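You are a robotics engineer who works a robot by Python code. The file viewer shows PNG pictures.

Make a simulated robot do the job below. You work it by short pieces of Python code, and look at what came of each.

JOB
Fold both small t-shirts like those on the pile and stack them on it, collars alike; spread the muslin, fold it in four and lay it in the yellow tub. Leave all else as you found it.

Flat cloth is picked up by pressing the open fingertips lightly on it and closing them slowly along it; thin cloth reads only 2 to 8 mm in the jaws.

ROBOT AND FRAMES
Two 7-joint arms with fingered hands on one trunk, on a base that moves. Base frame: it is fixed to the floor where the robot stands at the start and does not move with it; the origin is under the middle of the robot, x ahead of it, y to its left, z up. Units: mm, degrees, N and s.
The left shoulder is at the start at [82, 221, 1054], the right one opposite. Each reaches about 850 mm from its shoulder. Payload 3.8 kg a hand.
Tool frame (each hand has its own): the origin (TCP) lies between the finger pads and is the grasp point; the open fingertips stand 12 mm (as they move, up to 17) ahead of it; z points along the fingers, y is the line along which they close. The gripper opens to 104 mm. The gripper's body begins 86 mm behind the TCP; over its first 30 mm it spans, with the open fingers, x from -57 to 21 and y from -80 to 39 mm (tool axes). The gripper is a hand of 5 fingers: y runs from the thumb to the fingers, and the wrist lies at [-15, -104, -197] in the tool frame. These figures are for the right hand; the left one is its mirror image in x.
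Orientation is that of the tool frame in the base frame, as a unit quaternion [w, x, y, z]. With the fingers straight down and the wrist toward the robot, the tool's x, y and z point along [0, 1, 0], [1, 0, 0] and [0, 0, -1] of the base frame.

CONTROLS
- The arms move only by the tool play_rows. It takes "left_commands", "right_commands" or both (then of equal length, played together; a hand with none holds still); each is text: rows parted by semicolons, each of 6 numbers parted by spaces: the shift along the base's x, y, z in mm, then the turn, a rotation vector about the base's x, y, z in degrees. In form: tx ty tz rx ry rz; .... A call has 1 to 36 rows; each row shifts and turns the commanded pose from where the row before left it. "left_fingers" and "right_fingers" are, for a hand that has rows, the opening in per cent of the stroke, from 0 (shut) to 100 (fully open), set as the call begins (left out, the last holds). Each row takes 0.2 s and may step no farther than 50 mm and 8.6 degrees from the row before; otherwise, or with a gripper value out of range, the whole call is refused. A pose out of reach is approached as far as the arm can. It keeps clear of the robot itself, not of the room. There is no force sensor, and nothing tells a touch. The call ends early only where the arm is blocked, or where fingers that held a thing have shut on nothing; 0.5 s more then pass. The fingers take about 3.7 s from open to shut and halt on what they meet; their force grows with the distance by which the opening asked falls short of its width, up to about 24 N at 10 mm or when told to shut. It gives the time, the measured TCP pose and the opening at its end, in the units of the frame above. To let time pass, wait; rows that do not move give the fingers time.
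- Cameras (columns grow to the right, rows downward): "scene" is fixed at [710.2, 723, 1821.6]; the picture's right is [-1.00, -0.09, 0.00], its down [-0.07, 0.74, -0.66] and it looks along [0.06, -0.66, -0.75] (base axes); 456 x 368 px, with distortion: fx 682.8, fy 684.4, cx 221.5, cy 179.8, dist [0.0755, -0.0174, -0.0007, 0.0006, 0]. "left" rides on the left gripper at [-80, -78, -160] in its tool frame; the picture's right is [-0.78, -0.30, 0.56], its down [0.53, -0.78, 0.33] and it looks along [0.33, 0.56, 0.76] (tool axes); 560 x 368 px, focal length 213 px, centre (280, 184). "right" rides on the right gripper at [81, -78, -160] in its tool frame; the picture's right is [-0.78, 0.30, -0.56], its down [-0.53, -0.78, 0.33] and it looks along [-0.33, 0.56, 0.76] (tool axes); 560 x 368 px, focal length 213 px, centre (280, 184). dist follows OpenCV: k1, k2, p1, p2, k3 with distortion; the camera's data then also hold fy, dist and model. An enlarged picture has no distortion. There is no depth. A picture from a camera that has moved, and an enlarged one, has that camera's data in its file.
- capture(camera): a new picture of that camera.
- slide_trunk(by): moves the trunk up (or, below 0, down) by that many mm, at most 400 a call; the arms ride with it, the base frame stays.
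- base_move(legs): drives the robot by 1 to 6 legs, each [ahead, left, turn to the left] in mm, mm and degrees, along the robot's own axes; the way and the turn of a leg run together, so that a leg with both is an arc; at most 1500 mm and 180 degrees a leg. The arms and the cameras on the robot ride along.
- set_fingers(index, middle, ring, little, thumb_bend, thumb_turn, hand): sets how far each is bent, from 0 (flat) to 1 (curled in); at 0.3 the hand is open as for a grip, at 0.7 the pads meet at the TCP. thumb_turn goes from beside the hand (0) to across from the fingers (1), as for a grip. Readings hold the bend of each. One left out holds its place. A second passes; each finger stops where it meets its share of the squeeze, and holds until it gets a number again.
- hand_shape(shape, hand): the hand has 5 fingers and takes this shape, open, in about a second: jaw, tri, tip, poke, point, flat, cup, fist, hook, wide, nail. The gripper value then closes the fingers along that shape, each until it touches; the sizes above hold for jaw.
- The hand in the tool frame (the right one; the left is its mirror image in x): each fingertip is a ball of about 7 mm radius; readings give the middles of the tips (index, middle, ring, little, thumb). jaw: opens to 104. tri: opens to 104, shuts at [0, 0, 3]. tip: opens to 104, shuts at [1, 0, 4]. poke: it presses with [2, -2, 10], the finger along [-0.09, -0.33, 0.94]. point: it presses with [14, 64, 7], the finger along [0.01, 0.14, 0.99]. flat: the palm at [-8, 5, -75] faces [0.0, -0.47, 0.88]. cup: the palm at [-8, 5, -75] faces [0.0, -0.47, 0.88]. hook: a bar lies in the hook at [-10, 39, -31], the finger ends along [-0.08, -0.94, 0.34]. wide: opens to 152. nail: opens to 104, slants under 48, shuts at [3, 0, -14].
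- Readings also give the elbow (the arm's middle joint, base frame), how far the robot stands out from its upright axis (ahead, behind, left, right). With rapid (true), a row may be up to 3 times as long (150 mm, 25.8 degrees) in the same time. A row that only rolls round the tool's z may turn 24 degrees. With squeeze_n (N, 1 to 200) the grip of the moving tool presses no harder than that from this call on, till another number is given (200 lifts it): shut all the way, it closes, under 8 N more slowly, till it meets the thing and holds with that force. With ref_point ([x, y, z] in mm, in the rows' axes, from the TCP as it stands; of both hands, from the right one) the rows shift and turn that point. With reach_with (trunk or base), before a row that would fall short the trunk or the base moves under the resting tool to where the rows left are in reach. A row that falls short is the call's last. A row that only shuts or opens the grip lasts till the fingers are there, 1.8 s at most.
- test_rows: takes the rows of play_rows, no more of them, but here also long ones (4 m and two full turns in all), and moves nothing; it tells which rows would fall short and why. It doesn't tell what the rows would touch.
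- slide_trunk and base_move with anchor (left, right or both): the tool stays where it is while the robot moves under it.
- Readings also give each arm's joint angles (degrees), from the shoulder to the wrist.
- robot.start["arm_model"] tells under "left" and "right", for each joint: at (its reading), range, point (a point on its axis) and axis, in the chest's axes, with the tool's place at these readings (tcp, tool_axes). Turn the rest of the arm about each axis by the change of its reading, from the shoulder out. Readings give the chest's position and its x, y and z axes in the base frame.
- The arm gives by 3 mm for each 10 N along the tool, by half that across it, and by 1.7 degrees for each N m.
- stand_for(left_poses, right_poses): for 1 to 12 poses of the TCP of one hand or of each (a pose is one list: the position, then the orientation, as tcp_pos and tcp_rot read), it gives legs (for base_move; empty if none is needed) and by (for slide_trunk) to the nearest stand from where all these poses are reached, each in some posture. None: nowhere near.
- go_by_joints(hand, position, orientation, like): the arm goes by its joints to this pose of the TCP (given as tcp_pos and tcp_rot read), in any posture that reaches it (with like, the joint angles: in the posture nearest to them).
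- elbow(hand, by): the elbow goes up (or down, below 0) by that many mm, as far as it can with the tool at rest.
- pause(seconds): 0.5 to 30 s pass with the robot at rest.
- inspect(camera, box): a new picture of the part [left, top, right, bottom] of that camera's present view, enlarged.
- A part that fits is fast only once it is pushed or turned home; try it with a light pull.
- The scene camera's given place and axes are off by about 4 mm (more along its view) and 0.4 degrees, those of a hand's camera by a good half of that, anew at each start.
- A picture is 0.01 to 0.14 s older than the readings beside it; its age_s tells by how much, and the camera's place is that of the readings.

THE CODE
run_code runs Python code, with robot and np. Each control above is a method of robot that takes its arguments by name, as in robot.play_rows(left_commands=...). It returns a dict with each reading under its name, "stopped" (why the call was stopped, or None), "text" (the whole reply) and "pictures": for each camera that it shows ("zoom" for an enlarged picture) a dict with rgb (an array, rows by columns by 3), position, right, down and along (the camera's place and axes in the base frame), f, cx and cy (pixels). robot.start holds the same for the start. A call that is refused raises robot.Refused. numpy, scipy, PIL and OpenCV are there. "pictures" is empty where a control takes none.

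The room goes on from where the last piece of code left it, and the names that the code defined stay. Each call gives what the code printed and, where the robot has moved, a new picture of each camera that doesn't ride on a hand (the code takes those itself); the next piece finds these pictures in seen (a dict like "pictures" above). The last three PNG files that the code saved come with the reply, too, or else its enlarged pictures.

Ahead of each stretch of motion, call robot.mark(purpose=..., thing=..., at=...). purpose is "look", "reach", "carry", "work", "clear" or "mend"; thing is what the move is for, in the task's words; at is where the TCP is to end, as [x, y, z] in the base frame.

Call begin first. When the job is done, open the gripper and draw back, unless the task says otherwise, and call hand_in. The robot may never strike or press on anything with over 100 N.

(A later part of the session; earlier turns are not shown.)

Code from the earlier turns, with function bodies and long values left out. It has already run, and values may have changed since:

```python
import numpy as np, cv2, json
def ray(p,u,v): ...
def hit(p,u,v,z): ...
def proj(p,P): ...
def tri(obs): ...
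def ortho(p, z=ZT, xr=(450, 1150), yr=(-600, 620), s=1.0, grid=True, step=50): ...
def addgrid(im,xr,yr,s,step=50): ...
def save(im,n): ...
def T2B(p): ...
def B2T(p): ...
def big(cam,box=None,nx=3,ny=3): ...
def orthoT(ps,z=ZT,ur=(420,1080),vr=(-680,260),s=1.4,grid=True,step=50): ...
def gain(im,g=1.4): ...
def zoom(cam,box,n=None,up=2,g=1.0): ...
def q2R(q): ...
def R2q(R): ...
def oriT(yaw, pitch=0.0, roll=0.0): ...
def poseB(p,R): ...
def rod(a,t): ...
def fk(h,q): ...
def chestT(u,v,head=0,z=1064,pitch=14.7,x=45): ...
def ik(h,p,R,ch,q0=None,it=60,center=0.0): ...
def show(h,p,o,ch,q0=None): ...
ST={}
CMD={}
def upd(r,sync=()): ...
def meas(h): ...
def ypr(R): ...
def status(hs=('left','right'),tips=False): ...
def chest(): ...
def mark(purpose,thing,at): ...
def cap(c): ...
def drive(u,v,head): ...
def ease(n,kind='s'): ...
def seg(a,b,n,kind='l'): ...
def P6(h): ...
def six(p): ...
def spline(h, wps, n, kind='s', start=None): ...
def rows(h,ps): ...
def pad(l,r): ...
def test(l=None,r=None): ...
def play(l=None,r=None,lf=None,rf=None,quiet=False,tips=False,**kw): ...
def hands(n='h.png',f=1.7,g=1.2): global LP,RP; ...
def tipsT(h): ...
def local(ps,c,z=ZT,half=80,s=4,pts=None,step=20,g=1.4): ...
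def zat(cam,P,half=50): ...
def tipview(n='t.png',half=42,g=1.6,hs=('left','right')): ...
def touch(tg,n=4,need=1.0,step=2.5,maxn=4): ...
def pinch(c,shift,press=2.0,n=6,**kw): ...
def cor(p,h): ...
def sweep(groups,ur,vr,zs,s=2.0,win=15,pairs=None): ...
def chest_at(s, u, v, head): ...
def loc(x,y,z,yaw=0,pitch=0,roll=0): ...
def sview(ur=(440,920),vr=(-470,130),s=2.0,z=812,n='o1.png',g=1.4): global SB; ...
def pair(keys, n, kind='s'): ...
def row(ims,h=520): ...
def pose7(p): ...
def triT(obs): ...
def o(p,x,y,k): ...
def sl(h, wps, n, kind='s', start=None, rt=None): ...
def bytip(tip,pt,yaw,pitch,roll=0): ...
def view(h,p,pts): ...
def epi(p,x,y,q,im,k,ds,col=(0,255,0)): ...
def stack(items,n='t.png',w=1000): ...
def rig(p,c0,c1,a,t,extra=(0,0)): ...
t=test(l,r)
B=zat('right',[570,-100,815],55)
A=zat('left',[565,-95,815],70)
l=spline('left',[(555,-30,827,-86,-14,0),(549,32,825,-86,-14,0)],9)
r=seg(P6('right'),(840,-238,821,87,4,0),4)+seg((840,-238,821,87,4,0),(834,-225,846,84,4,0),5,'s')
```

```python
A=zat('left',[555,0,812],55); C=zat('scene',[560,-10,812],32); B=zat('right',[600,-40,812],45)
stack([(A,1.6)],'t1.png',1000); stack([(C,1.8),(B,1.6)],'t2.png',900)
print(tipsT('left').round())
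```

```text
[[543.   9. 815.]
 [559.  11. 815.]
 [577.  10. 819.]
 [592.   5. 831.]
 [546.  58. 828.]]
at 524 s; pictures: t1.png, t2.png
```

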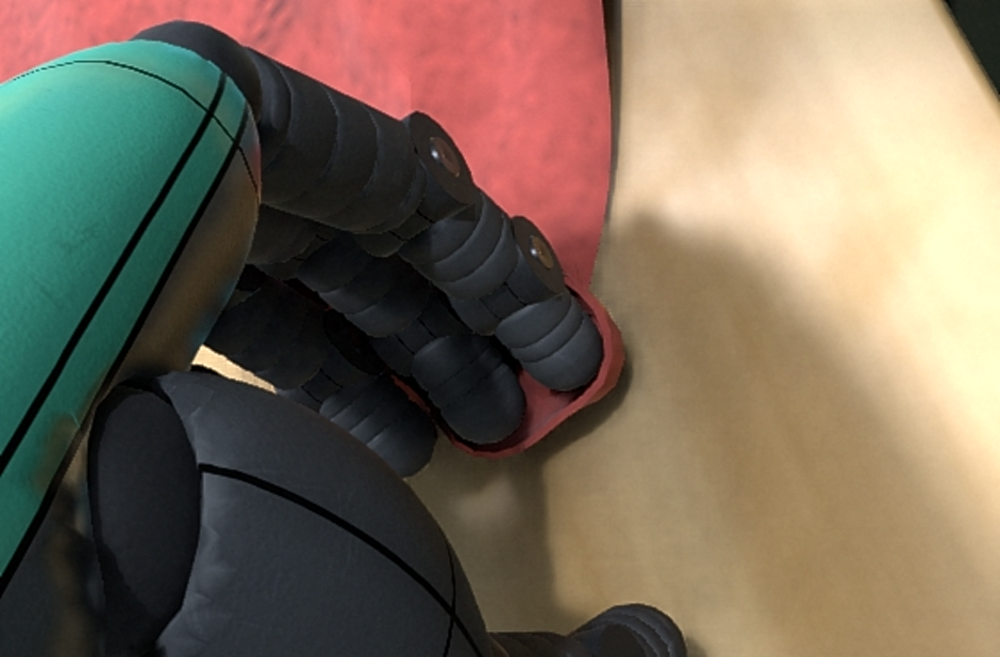

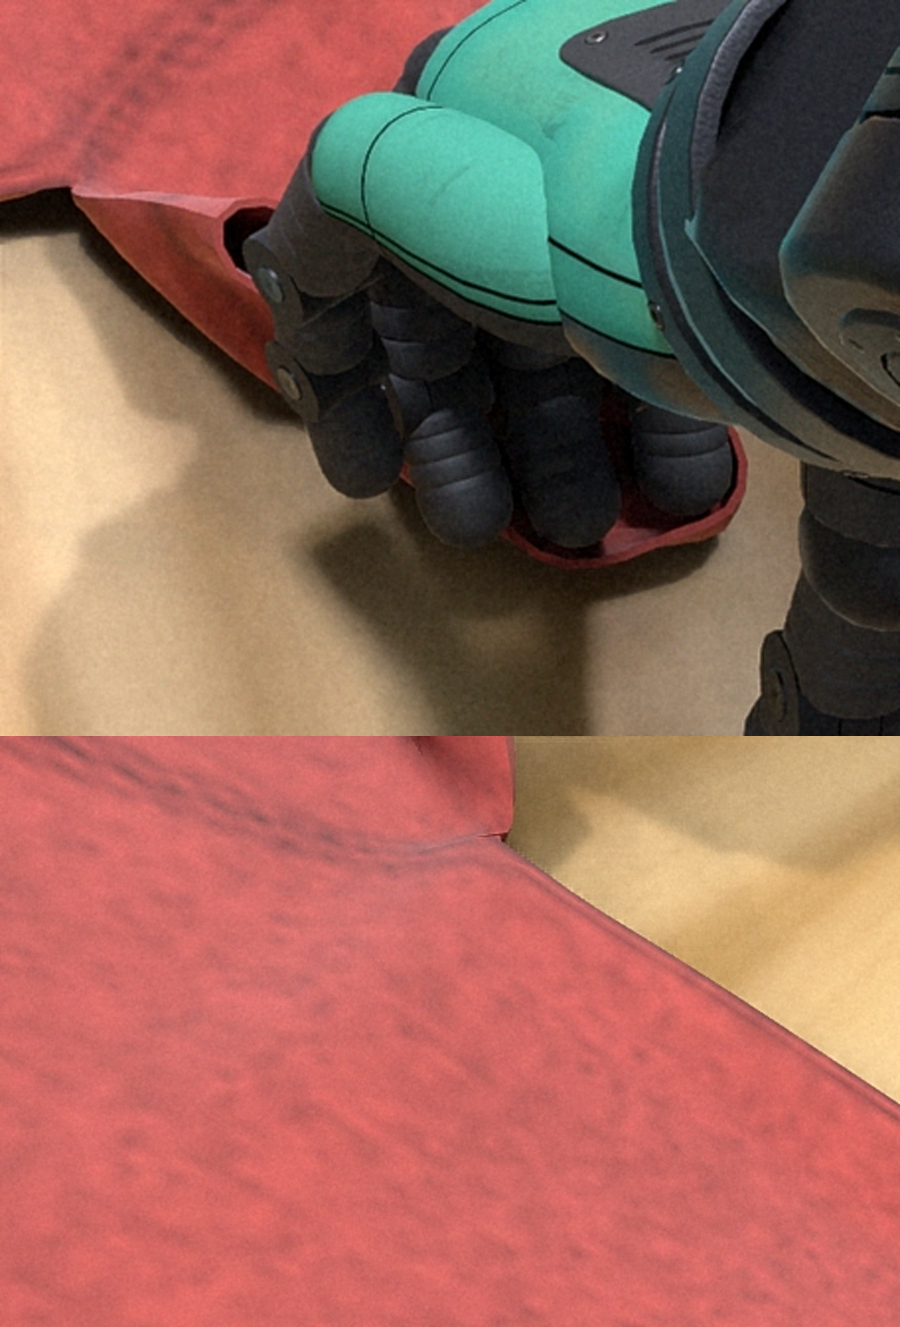

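```python
n=10
ys=[25,22,18.5,15,11.5,8,5,3.5,3.5,3.5]; ps=[-11,-6,-1,4,7,8,8,8,8,8]; zs=[814.5,814,814,814,814,813.5,813,813,813,813]
p0=np.array(CMD['left'][0])+oriT(-86,-14,0)@np.array([2,25,4.])
print(p0)
l=[bytip((2,y,4),(p0[0],p0[1]+min(2,0.4*i),z),-86,p) for i,(y,p,z) in enumerate(zip(ys,ps,zs))]
r=spline('right',[(815,-140,856,78,0,0),(799,-48,832,72,-4,0)],n)
t=test(l,r)
t2=test(None,r+[six((799,-48,807,72,-4,0))])
if t['text'].startswith('every') and t2['text'].startswith('every'):
    mark('reach','red t-shirt: left sleeve and left hem corner',[799,-48,808])
    play(l,r,lf=0,tips=True)
    pr=meas('right')[0]; b=zat('right',[pr[0],pr[1],801],70)
    save(local([cap('right'),b],np.round(pr[:2],-1),801,pts=tipsT('right')[[0,1,2,4]]),'o1.png')
    A=zat('left',meas('left')[0]+[0,0,-5],42); C=zat('scene',[560,0,812],30); stack([(A,1.6),(C,1.8)],'t1.png',900)
```

```text
[552.61973584   8.90653993 815.0707697 ]
left 10 max step 3.5 mm 5.0 deg
right 10 max step 22.4 mm 1.8 deg
every row is in reach
left fingertips at the last pose, as now bent (base frame): [[527.0, 138.0, 816.0], [542.0, 145.0, 815.0], [557.0, 150.0, 820.0], [573.0, 155.0, 833.0], [515.0, 188.0, 809.0]]
right fingertips at the last pose, as now bent (base frame): [[776.0, 197.0, 826.0], [793.0, 196.0, 826.0], [809.0, 196.0, 830.0], [825.0, 199.0, 843.0], [780.0, 146.0, 831.0]]
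right 11 max step 25.0 mm 1.8 deg
every row is in reach
right fingertips at the last pose, as now bent (base frame): [[776.0, 197.0, 801.0], [793.0, 196.0, 801.0], [809.0, 196.0, 805.0], [825.0, 199.0, 818.0], [780.0, 146.0, 806.0]]
t 526.8 stopped None base [ 202. -188.] 0.2 chest [ 216. -191. 1150.] [-222.0, 234.0]
  left [548.4  15.5 816.5] [-86.1   8.1  -0.1] dev [-1.9  0.7  0. ] w 0.0 q [ 102.   85. -121.  122.  123.  -43.  -75.] elb [ 307.  318. 1132.]
    tips [[-7.2, 3.7, 3.9], [11.4, -0.8, 3.2], [27.5, -0.3, 0.4], [43.1, 2.6, -13.7], [2.1, -0.3, 2.0]] [0.7, 0.72, 0.72, 0.72, 0.7, 1.0]
  right [797.6 -47.9 832.3] [71.9 -4.2  0. ] dev [-1.4  0.1  0.3] w 35.0 q [ 84.  -7. -84.  38.  93. -55. -33.] elb [ 534. -349. 1079.]
    tips [[6.1, 25.0, 3.1], [-11.3, 24.6, 4.4], [-27.2, 24.3, 0.1], [-43.6, 27.8, -12.5], [0.0, -25.6, 3.7]] [0.56, 0.56, 0.57, 0.56, 0.56, 1.0]
at 527 s; pictures: scene, o1.png, t1.png
```

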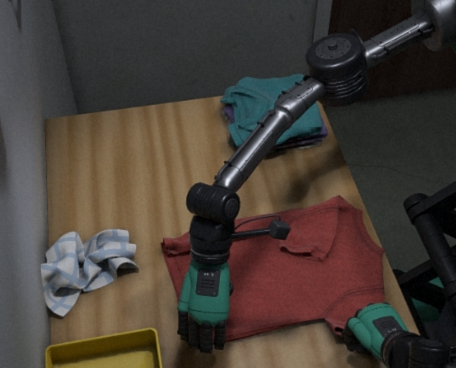

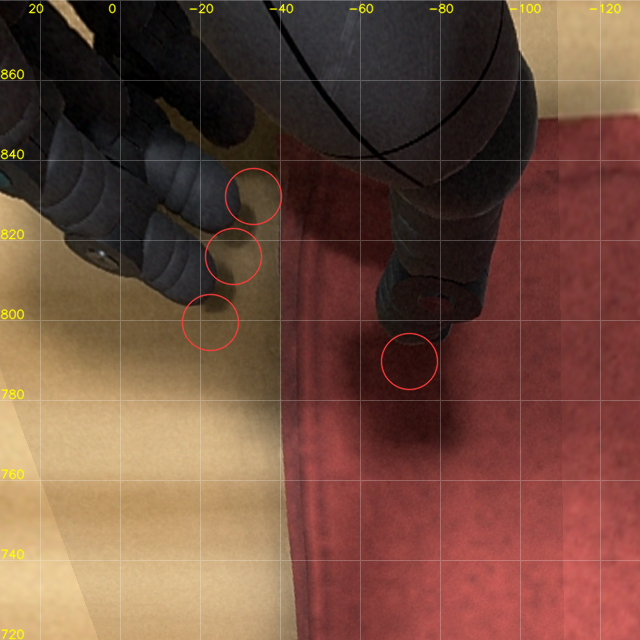

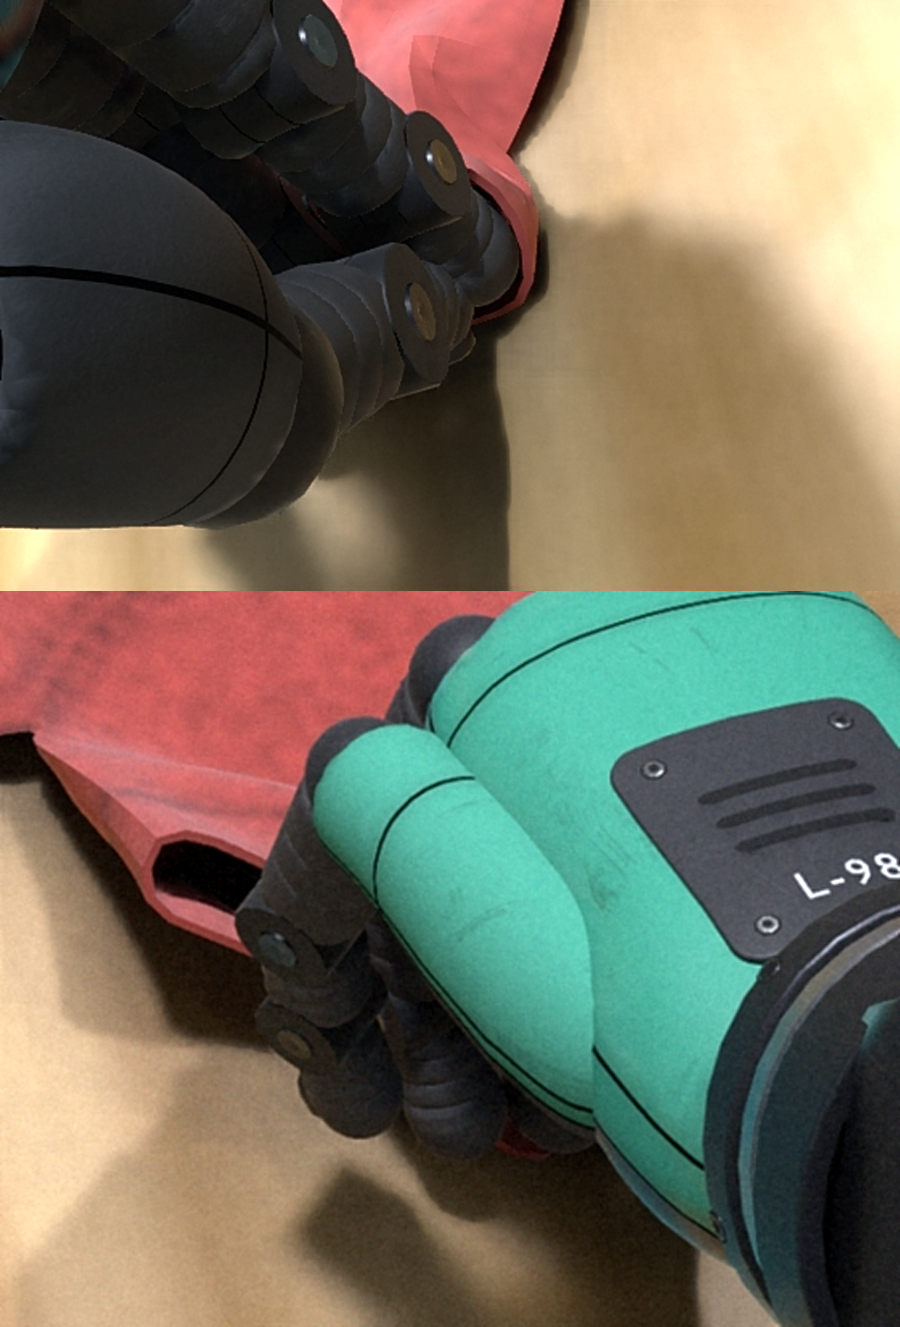

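```python
c=touch(dict(right=[802,-50,808,72,-4,0]),n=4)
pinch(c,dict(right=[-5,-15]),press=2.0,n=7)
l=spline('left',[(551,10,830,-86,5,0),(553,-6,856,-86,0,0)],5)
r=seg(P6('right'),(797,-67,814,72,-4,0),5,'s')
mark('work','red t-shirt: fold the left side in',[578,-258,832])
play(l,r,tips=True)
tipview('t.png',half=50,g=1.6)
```

```text
touch {'right': (np.float64(808.0), np.float64(1.8))} None
t 530.1 stopped None base [ 202. -188.] 0.2 chest [ 216. -191. 1150.] [-222.0, 234.0]
  right [796.2 -64.6 808.5] [72.  -4.2 -0.1] dev [-0.8  0.4  0.7] w 0.0 q [ 82.  -4. -84.  41.  91. -54. -34.] elb [ 534. -364. 1065.]
    tips [[7.3, 3.1, 3.5], [-12.2, 2.4, 5.5], [-26.7, -0.3, -0.4], [-42.4, 2.2, -12.8], [0.4, -9.2, 4.5]] [0.69, 0.71, 0.72, 0.72, 0.7, 1.0]
t 531.7 stopped None base [ 202. -188.] 0.2 chest [ 216. -191. 1150.] [-222.0, 234.0]
  left [551.2  -4.9 855.2] [-85.9   0.2   0.1] dev [-1.8  1.1 -0.8] w 0.0 q [ 107.   82. -117.  128.  110.  -48.  -53.] elb [ 324.  315. 1142.]
    tips [[-7.2, 3.7, 3.9], [11.4, -0.8, 3.2], [27.5, -0.3, 0.4], [43.1, 2.6, -13.7], [2.1, -0.3, 2.0]] [0.7, 0.72, 0.72, 0.72, 0.7, 1.0]
  right [795.8 -66.2 814.1] [72.  -4.2  0. ] dev [-1.2  0.8  0.1] w 0.0 q [ 82.  -3. -84.  43.  91. -54. -33.] elb [ 535. -368. 1067.]
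    tips [[7.3, 3.1, 3.5], [-12.7, 1.4, 4.4], [-26.7, -0.3, -0.4], [-42.4, 2.2, -12.8], [0.4, -9.2, 4.5]] [0.69, 0.71, 0.72, 0.72, 0.7, 1.0]
at 534 s; pictures: scene, t.png
```

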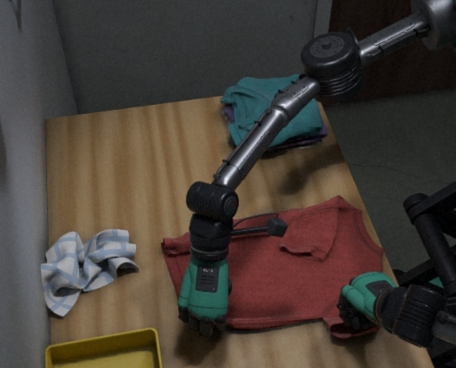

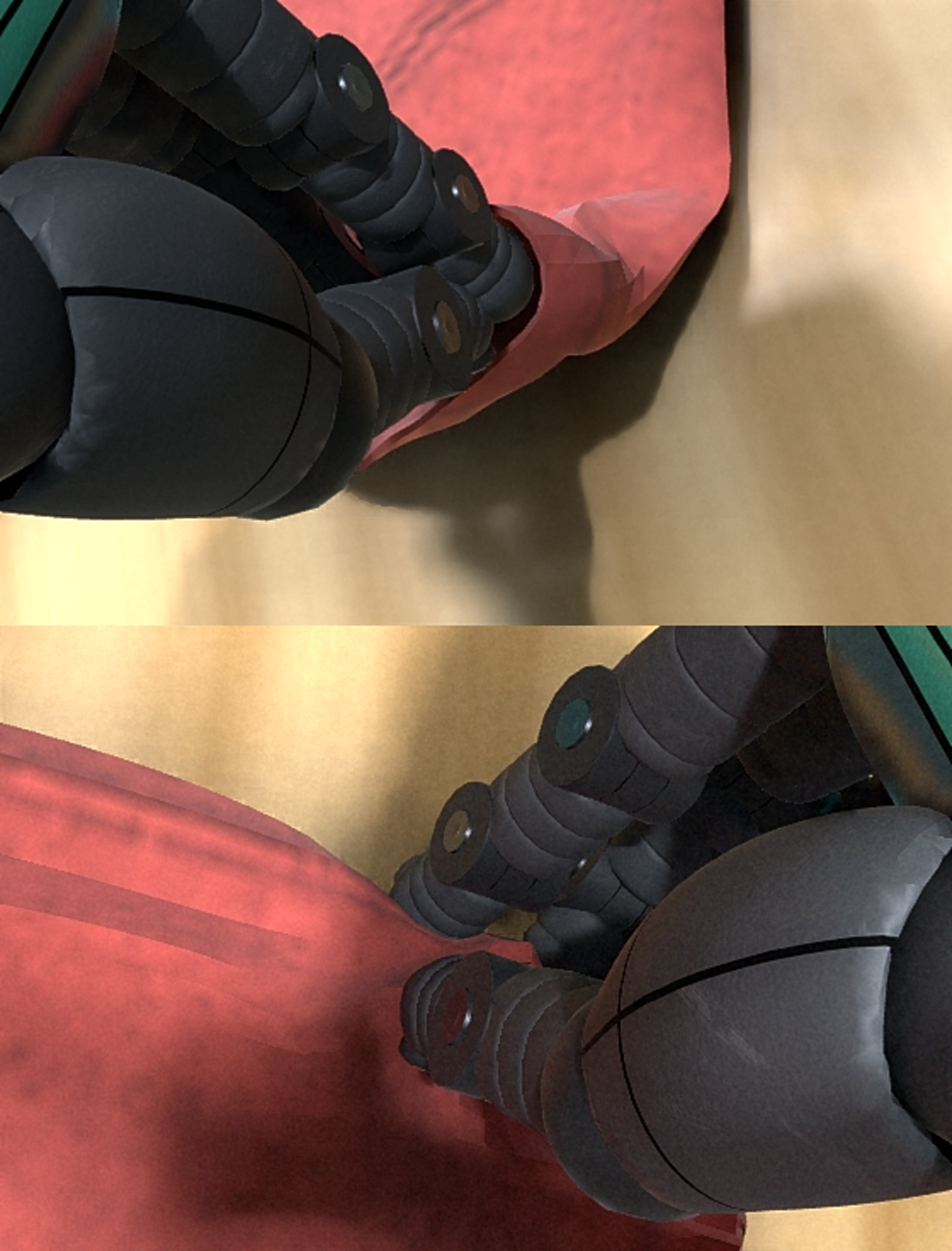

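```python
C=zat('scene',[565,-5,840],32); B=zat('right',[580,-20,830],50); stack([(C,1.9),(B,1.6)],'t1.png',900)
```

```text
at 537 s; pictures: t1.png
```

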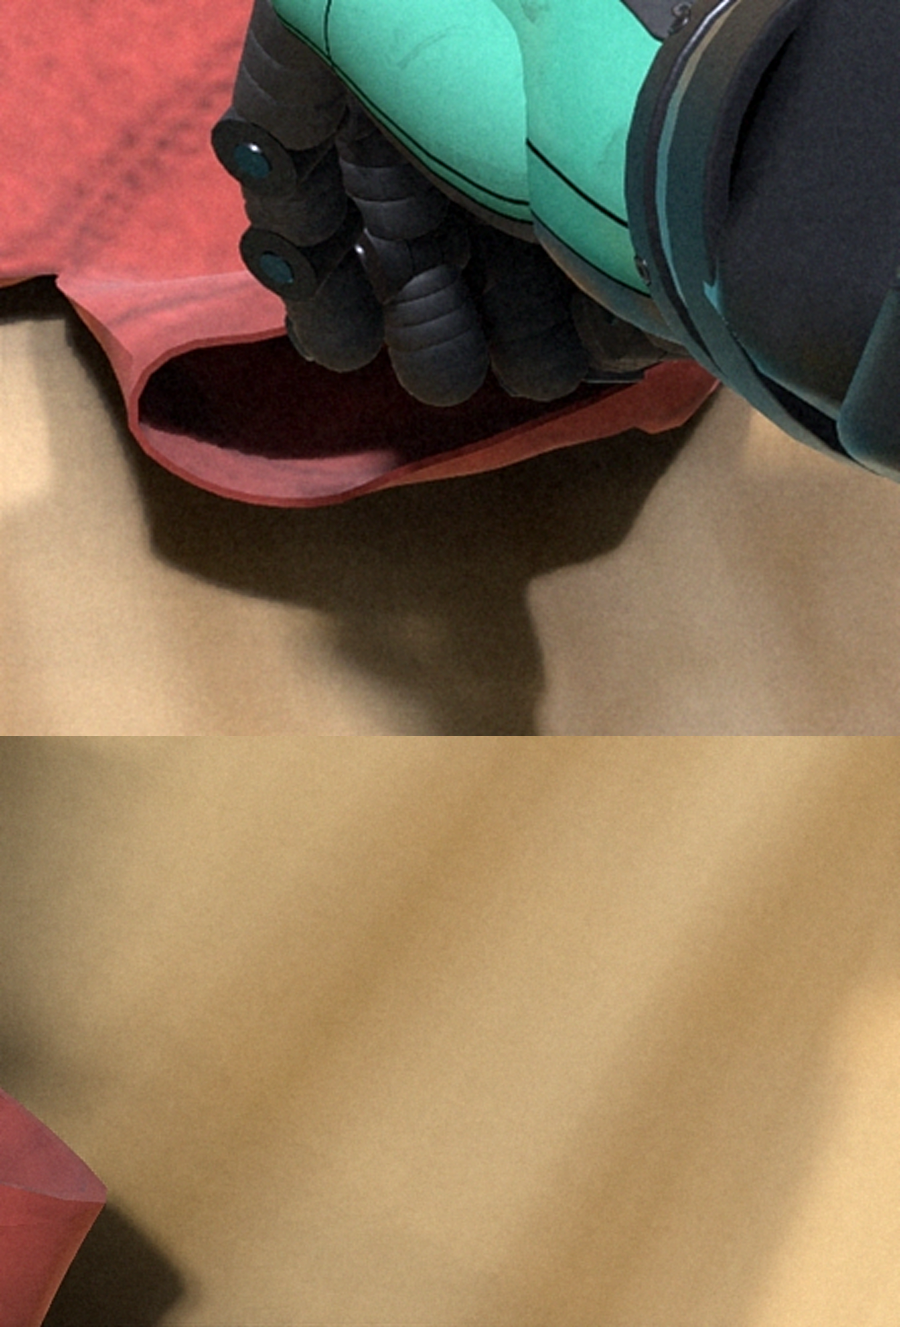

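```python
mark('mend','red t-shirt: left sleeve, grip it properly',[552,12,818])
l=spline('left',[(552,8,872,-86,-6,0),(550,22,880,-84,-4,0)],6)
play(l,None)
pl=meas('left')[0]; a=zat('left',[555,0,808],75)
C=zat('scene',[565,-5,820],32); stack([(a,1.6),(C,1.9)],'t1.png',900)
save(local([cap('left'),a],[550,0],808),'o1.png')
```

```text
t 539.4 stopped None base [ 202. -188.] 0.2 chest [ 216. -191. 1150.] [-222.0, 234.0]
  left [548.3  22.6 879.8] [-84.1  -4.    0.2] dev [-1.7  0.6 -0.2] w 0.0 q [ 110.   86. -114.  130.  107.  -56.  -49.] elb [ 303.  320. 1142.]
at 539 s; pictures: scene, t1.png, o1.png
```

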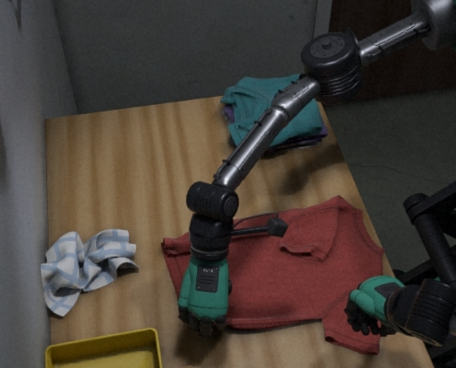

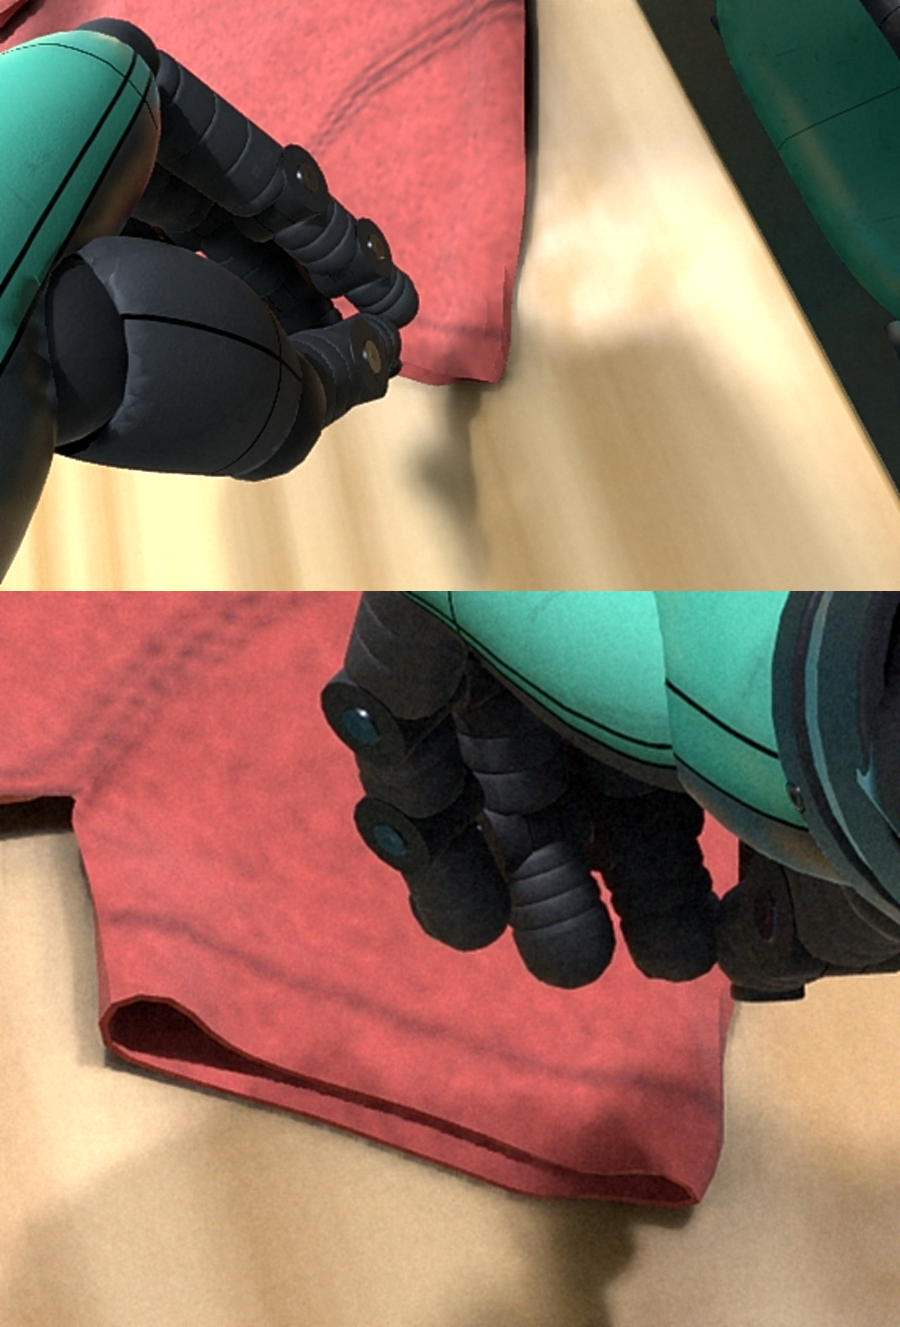

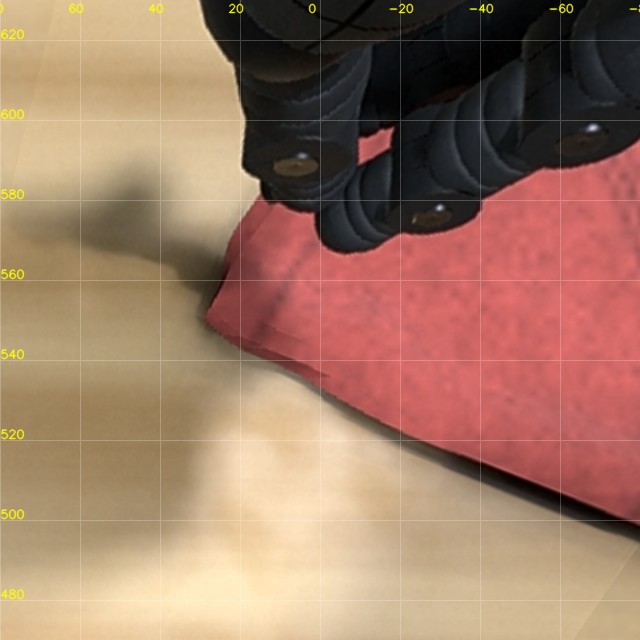

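```python
l=spline('left',[(560,8,850,-98,3,0),(564,2,828,-105,6,0)],7)
arcL=[(562,-4,845,-102,4,0),(565,-45,895,-95,2,0),(573,-123,922,-86,0,0),(582,-195,895,-76,-2,0),(587,-238,838,-70,-4,0)]
t=test(l+[six((564,2,815,-105,6,0)),six((560,-12,815,-105,6,0))]+[six(w) for w in arcL],None)
if t['text'].startswith('every'):
    mark('reach','red t-shirt: left sleeve',[564,2,817])
    play(l,None,lf=30,quiet=True)
    c=touch(dict(left=[564,2,816,-105,6,0]),n=3)
    pinch(c,dict(left=[-3.5,-13]),press=2.0,n=6)
    tipview('t.png',half=42,g=1.6)
```

```text
left 14 max step 82.9 mm 10.2 deg
every row is in reach
left fingertips at the last pose, as now bent (base frame): [[625.0, -77.0, 832.0], [638.0, -64.0, 833.0], [652.0, -57.0, 837.0], [667.0, -50.0, 850.0], [627.0, -66.0, 836.0]]
touch {'left': (np.float64(816.0), np.float64(2.3))} None
t 544.3 stopped None base [ 202. -188.] 0.2 chest [ 216. -191. 1150.] [-222.0, 234.0]
  left [559.   -9.4 818.3] [-104.9    6.     0.2] dev [-1.5  1.6  2. ] w 0.0 q [ 101.   72. -118.  115.  127.  -53.  -85.] elb [ 372.  299. 1136.]
    tips [[-5.3, 2.6, 3.8], [11.0, -0.3, 4.5], [28.1, -0.1, 2.0], [43.4, 2.0, -11.4], [0.8, -9.6, 4.2]] [0.7, 0.71, 0.72, 0.72, 0.7, 1.0]
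at 545 s; pictures: scene, t.png
```

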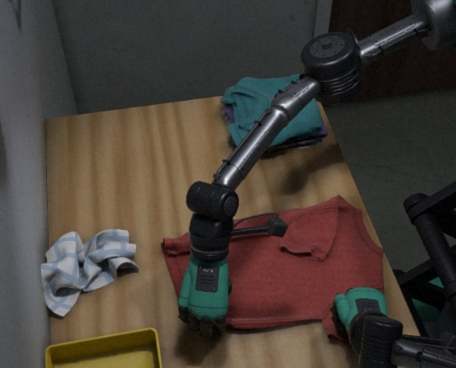

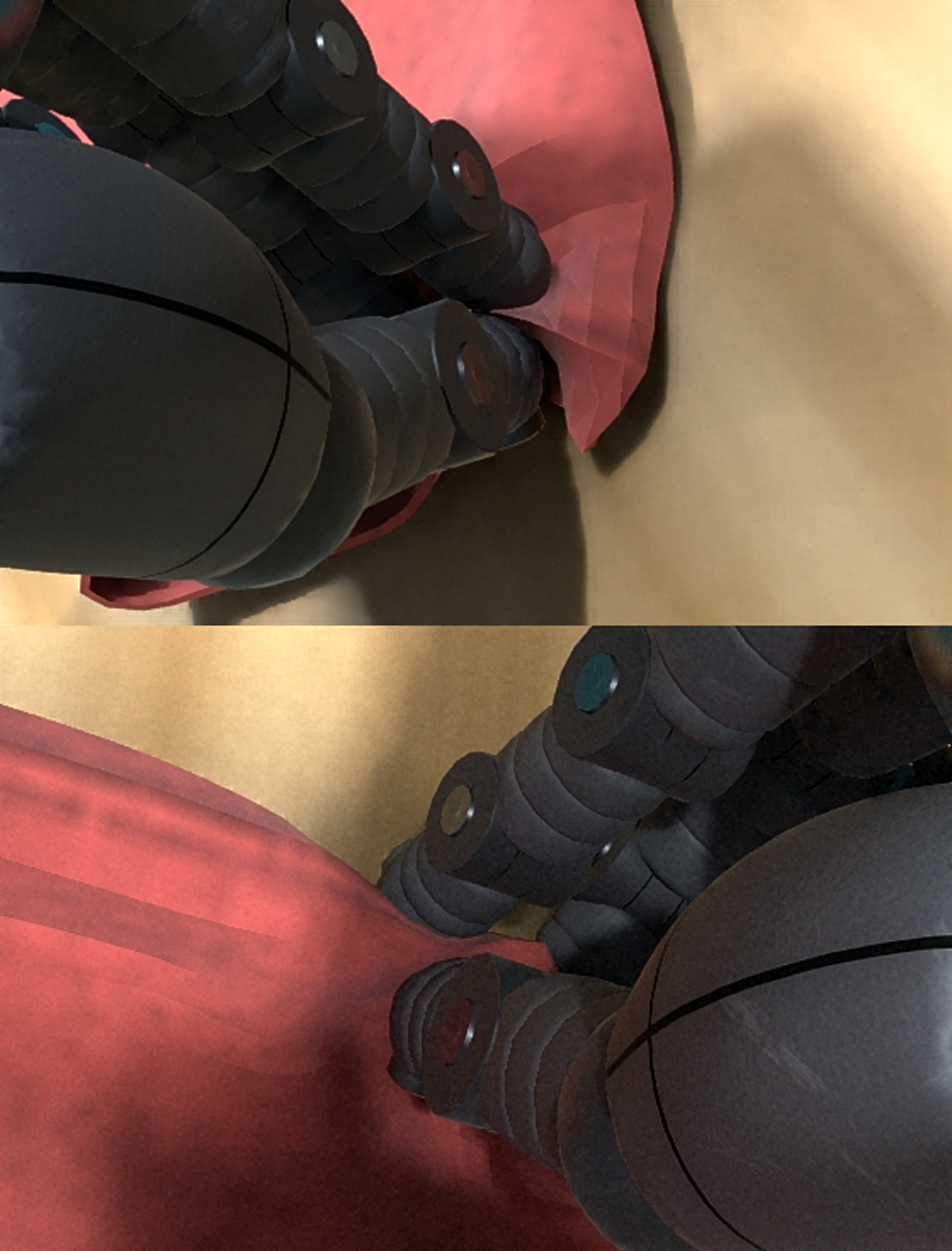

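```python
l=spline('left',arcL,20)
r=spline('right',[(797,-70,822,72,-4,0),(798,-82,833,73,-4,0),(799,-97,838,75,-4,0),(801,-114,832,77,-4,0),(803,-126,822,78,-4,0)],20)
t=test(l,r)
if t['text'].startswith('every'):
    mark('work','red t-shirt: fold the left side in',[587,-238,838])
    play(l[:10],r[:10],quiet=True)
    hands('h0.png')
    ok=not ST['stopped']
    if ok:
        play(l[10:],r[10:])
        hands('h.png')
        sview(ur=(440,940),vr=(-460,100),s=1.8,n='o2.png')
```

```text
left 20 max step 21.2 mm 2.8 deg
right 20 max step 4.8 mm 0.7 deg
every row is in reach
left fingertips at the last pose, as now bent (base frame): [[623.0, -75.0, 833.0], [636.0, -63.0, 834.0], [651.0, -53.0, 837.0], [664.0, -47.0, 849.0], [622.0, -62.0, 834.0]]
right fingertips at the last pose, as now bent (base frame): [[798.0, 100.0, 818.0], [818.0, 100.0, 818.0], [833.0, 100.0, 822.0], [847.0, 104.0, 834.0], [806.0, 89.0, 819.0]]
t 551.4 stopped None base [ 202. -188.] 0.2 chest [ 216. -191. 1150.] [-222.0, 234.0]
  left [ 584.8 -238.1  837.5] [-70.3  -3.7  -0.2] dev [-2.2 -0.1 -0.5] w 0.0 q [ 111.   28. -120.  117.   72.  -32.   28.] elb [ 522.  143. 1189.]
  right [ 802.  -124.9  821.3] [78.1 -3.8  0. ] dev [-1.   1.1 -0.7] w 0.0 q [ 82.   6. -82.  49.  96. -58. -43.] elb [ 539. -416. 1068.]
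at 552 s; pictures: scene, h0.png, h.png, o2.png
```

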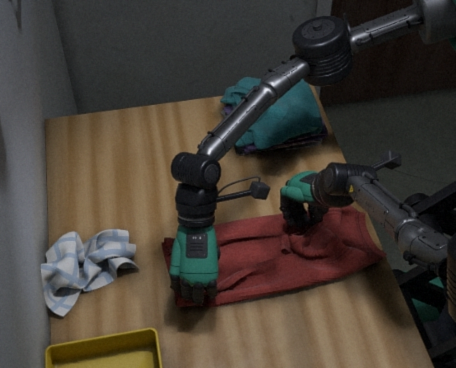

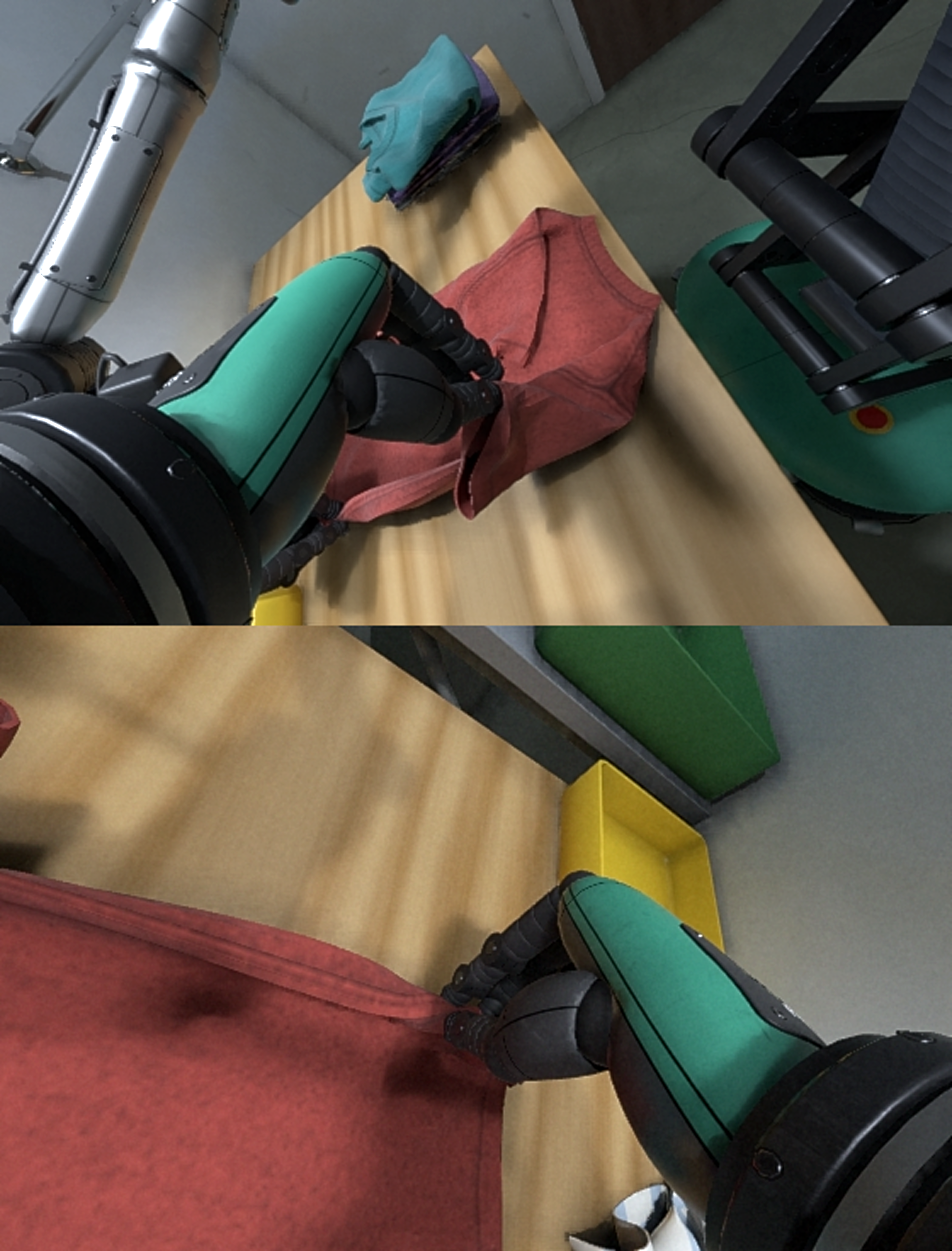

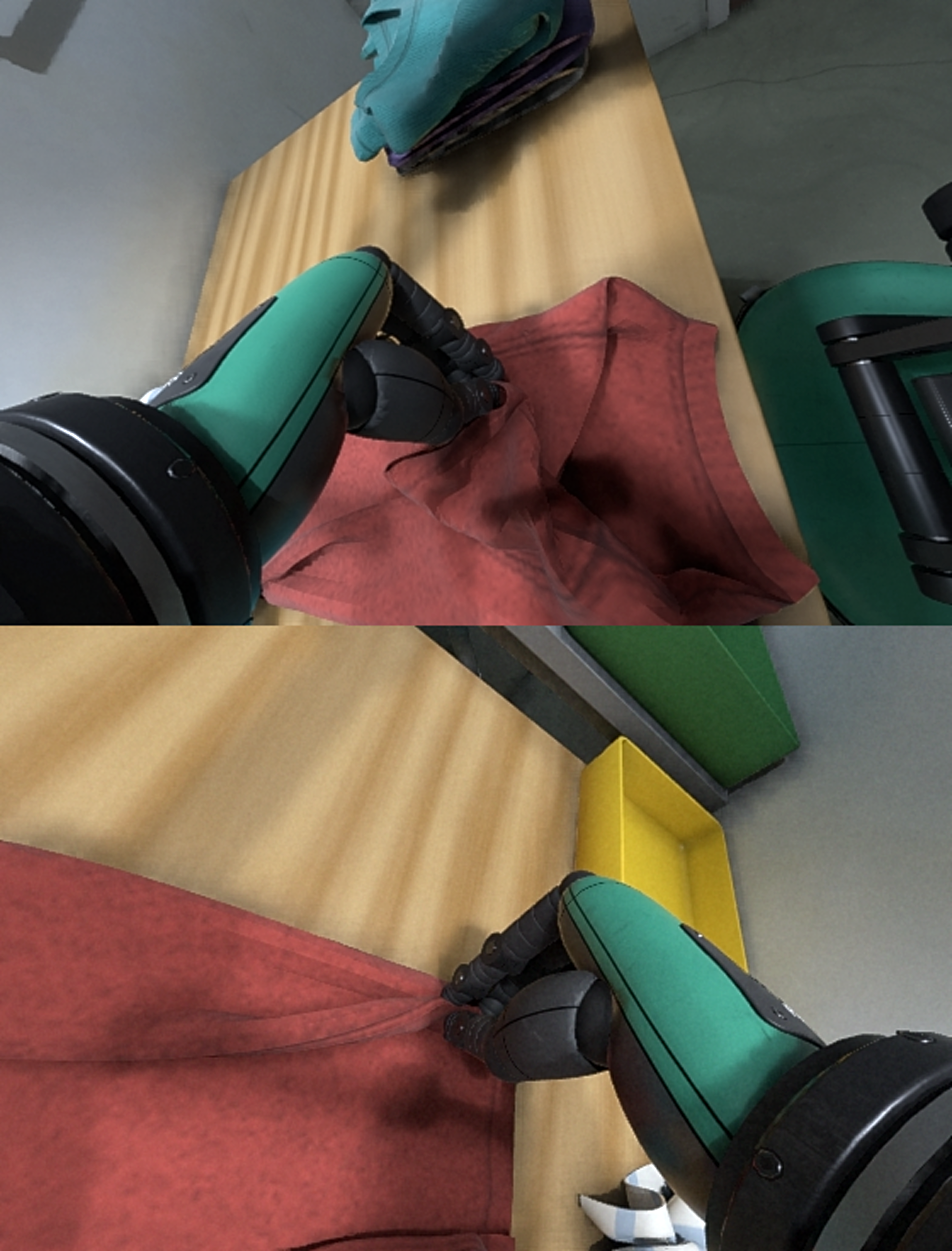

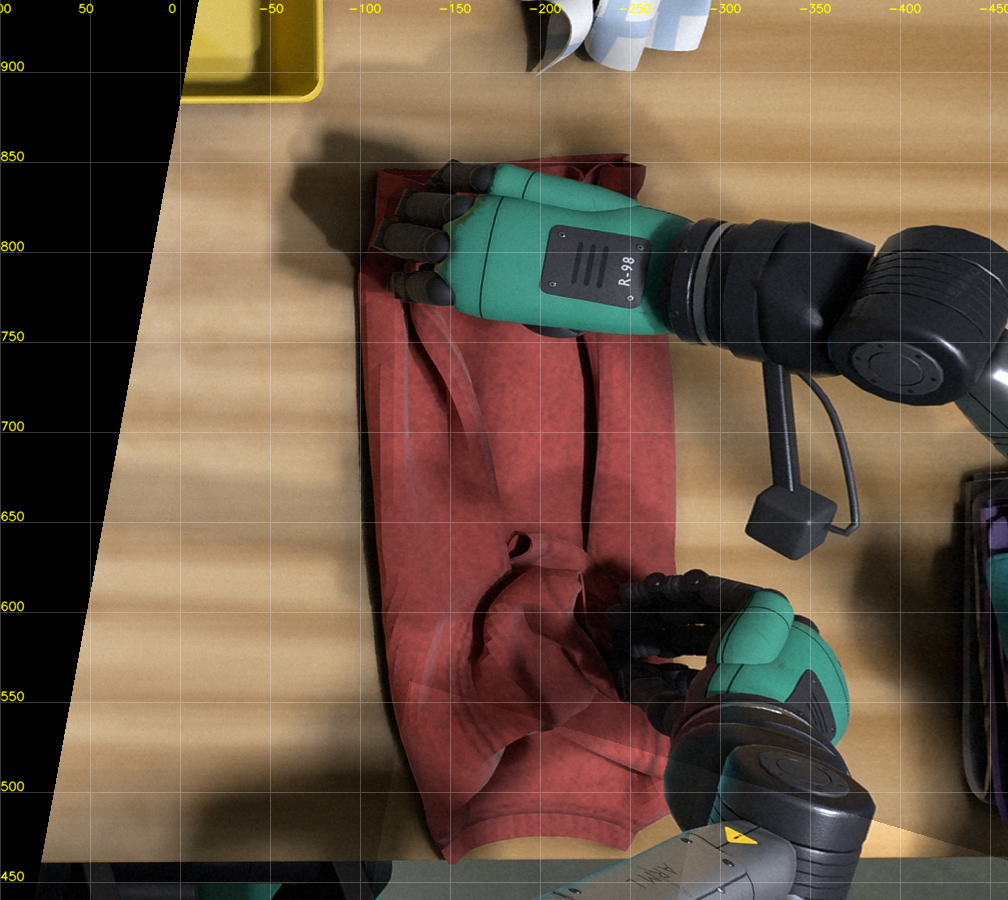

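```python
l=spline('left',[(578,-205,862,-76,-2,0),(562,-140,882,-86,0,0)],8)
play(l,None)
hands('h.png')
sview(ur=(440,940),vr=(-460,100),s=1.8,n='o2.png')
```

```text
t 553.7 stopped None base [ 202. -188.] 0.2 chest [ 216. -191. 1149.] [-222.0, 234.0]
  left [ 560.2 -139.1  881.5] [-85.8   0.2   0.2] dev [-1.8  0.9 -0.5] w 0.0 q [ 116.   54. -121.  128.  102.  -35.  -23.] elb [ 443.  251. 1188.]
at 560 s; pictures: scene, h.png, o2.png
```

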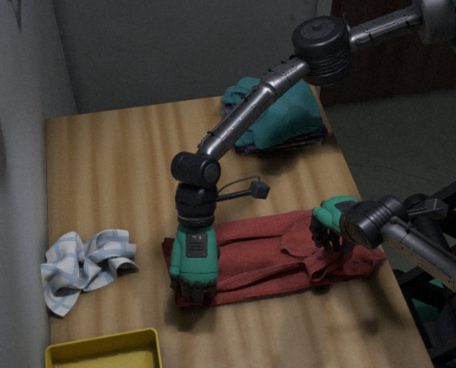

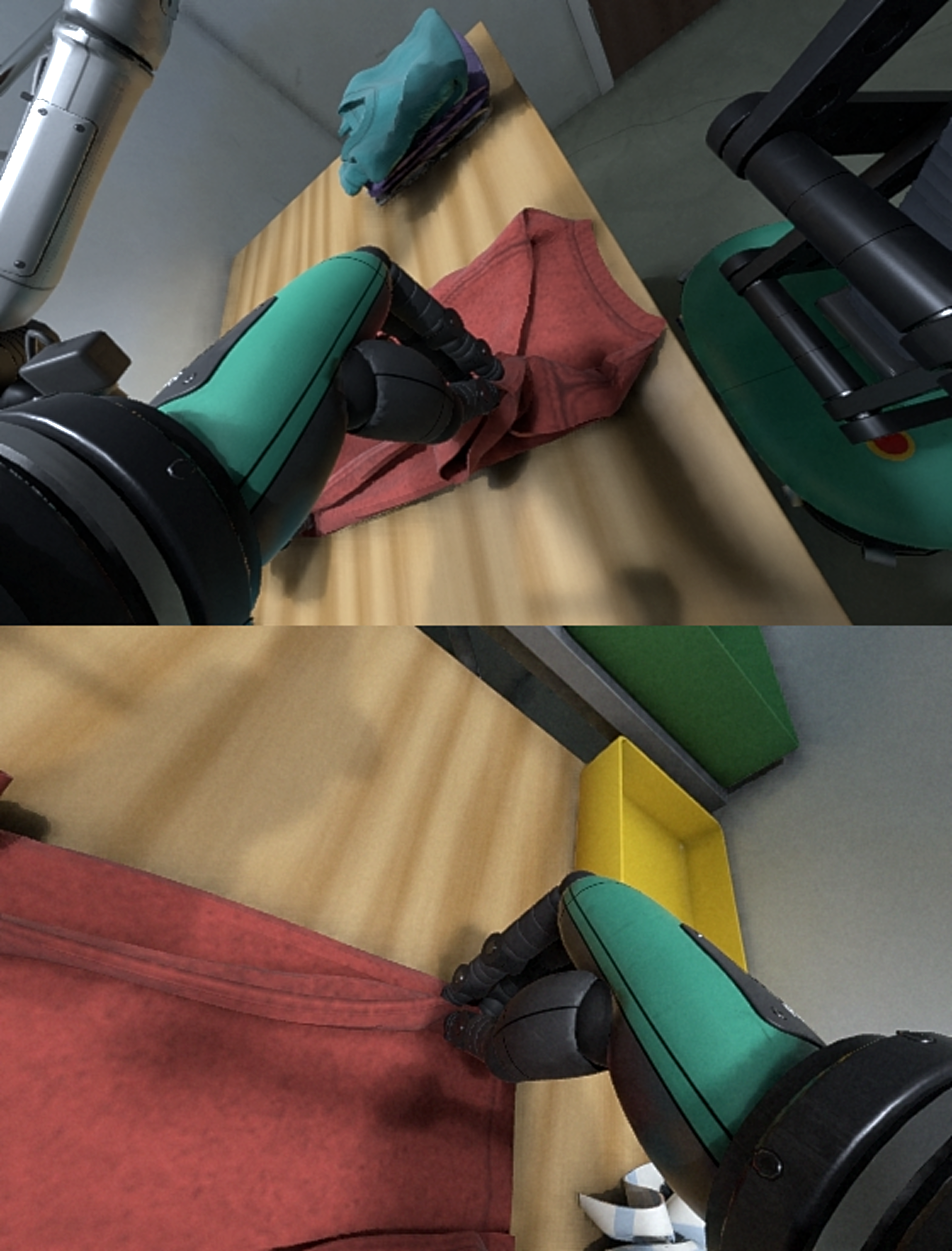

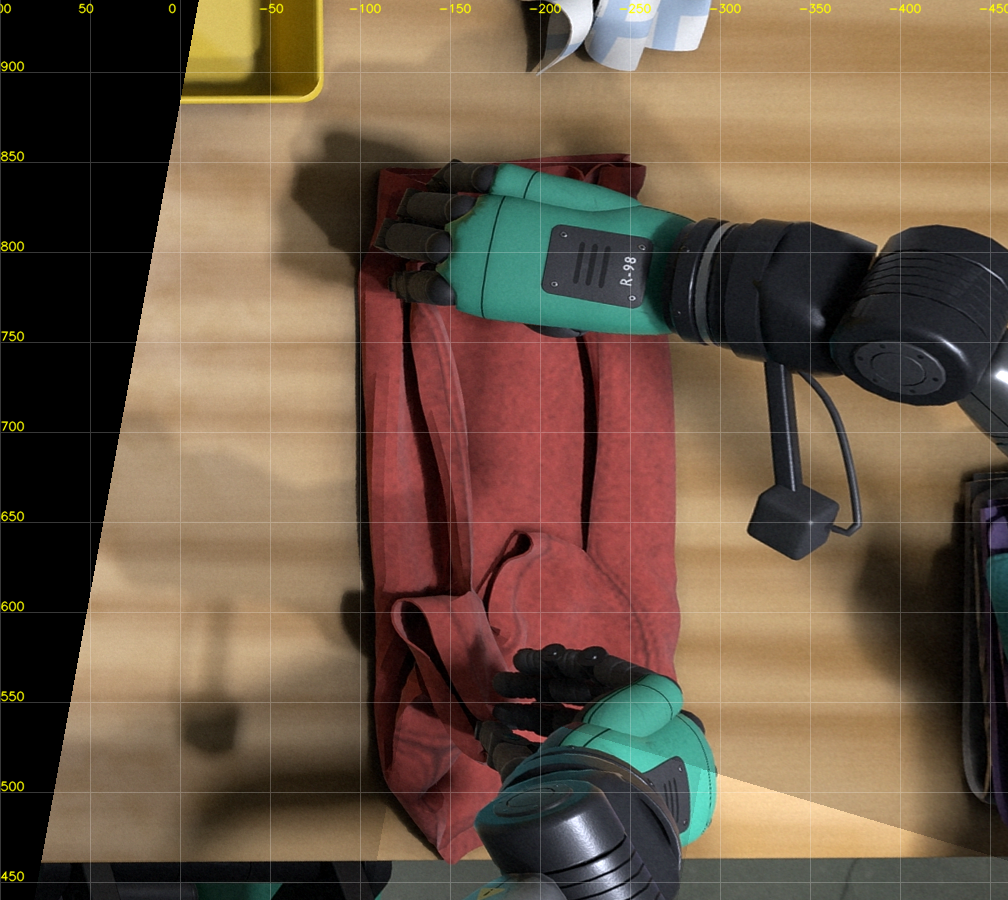

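```python
l=spline('left',[(566,-180,868,-82,-2,0),(574,-216,838,-76,-4,0)],8)
r=seg(P6('right'),(803,-130,821,78,-4,0),8,'s')
play(l,r)
hands('h.png')
sview(ur=(440,940),vr=(-460,100),s=1.8,n='o2.png')
```

```text
t 566.5 stopped None base [ 202. -188.] 0.2 chest [ 216. -191. 1150.] [-222.0, 234.0]
  left [ 572.3 -215.9  837.5] [-76.1  -3.6   0.1] dev [-1.7  0.1 -0.5] w 0.0 q [ 114.   31. -124.  121.   78.  -29.   17.] elb [ 512.  161. 1200.]
  right [ 802.3 -129.   820.9] [78.1 -3.9  0. ] dev [-0.7  1.  -0.1] w 0.0 q [ 82.   7. -82.  50.  96. -58. -43.] elb [ 538. -420. 1067.]
at 573 s; pictures: scene, h.png, o2.png
```

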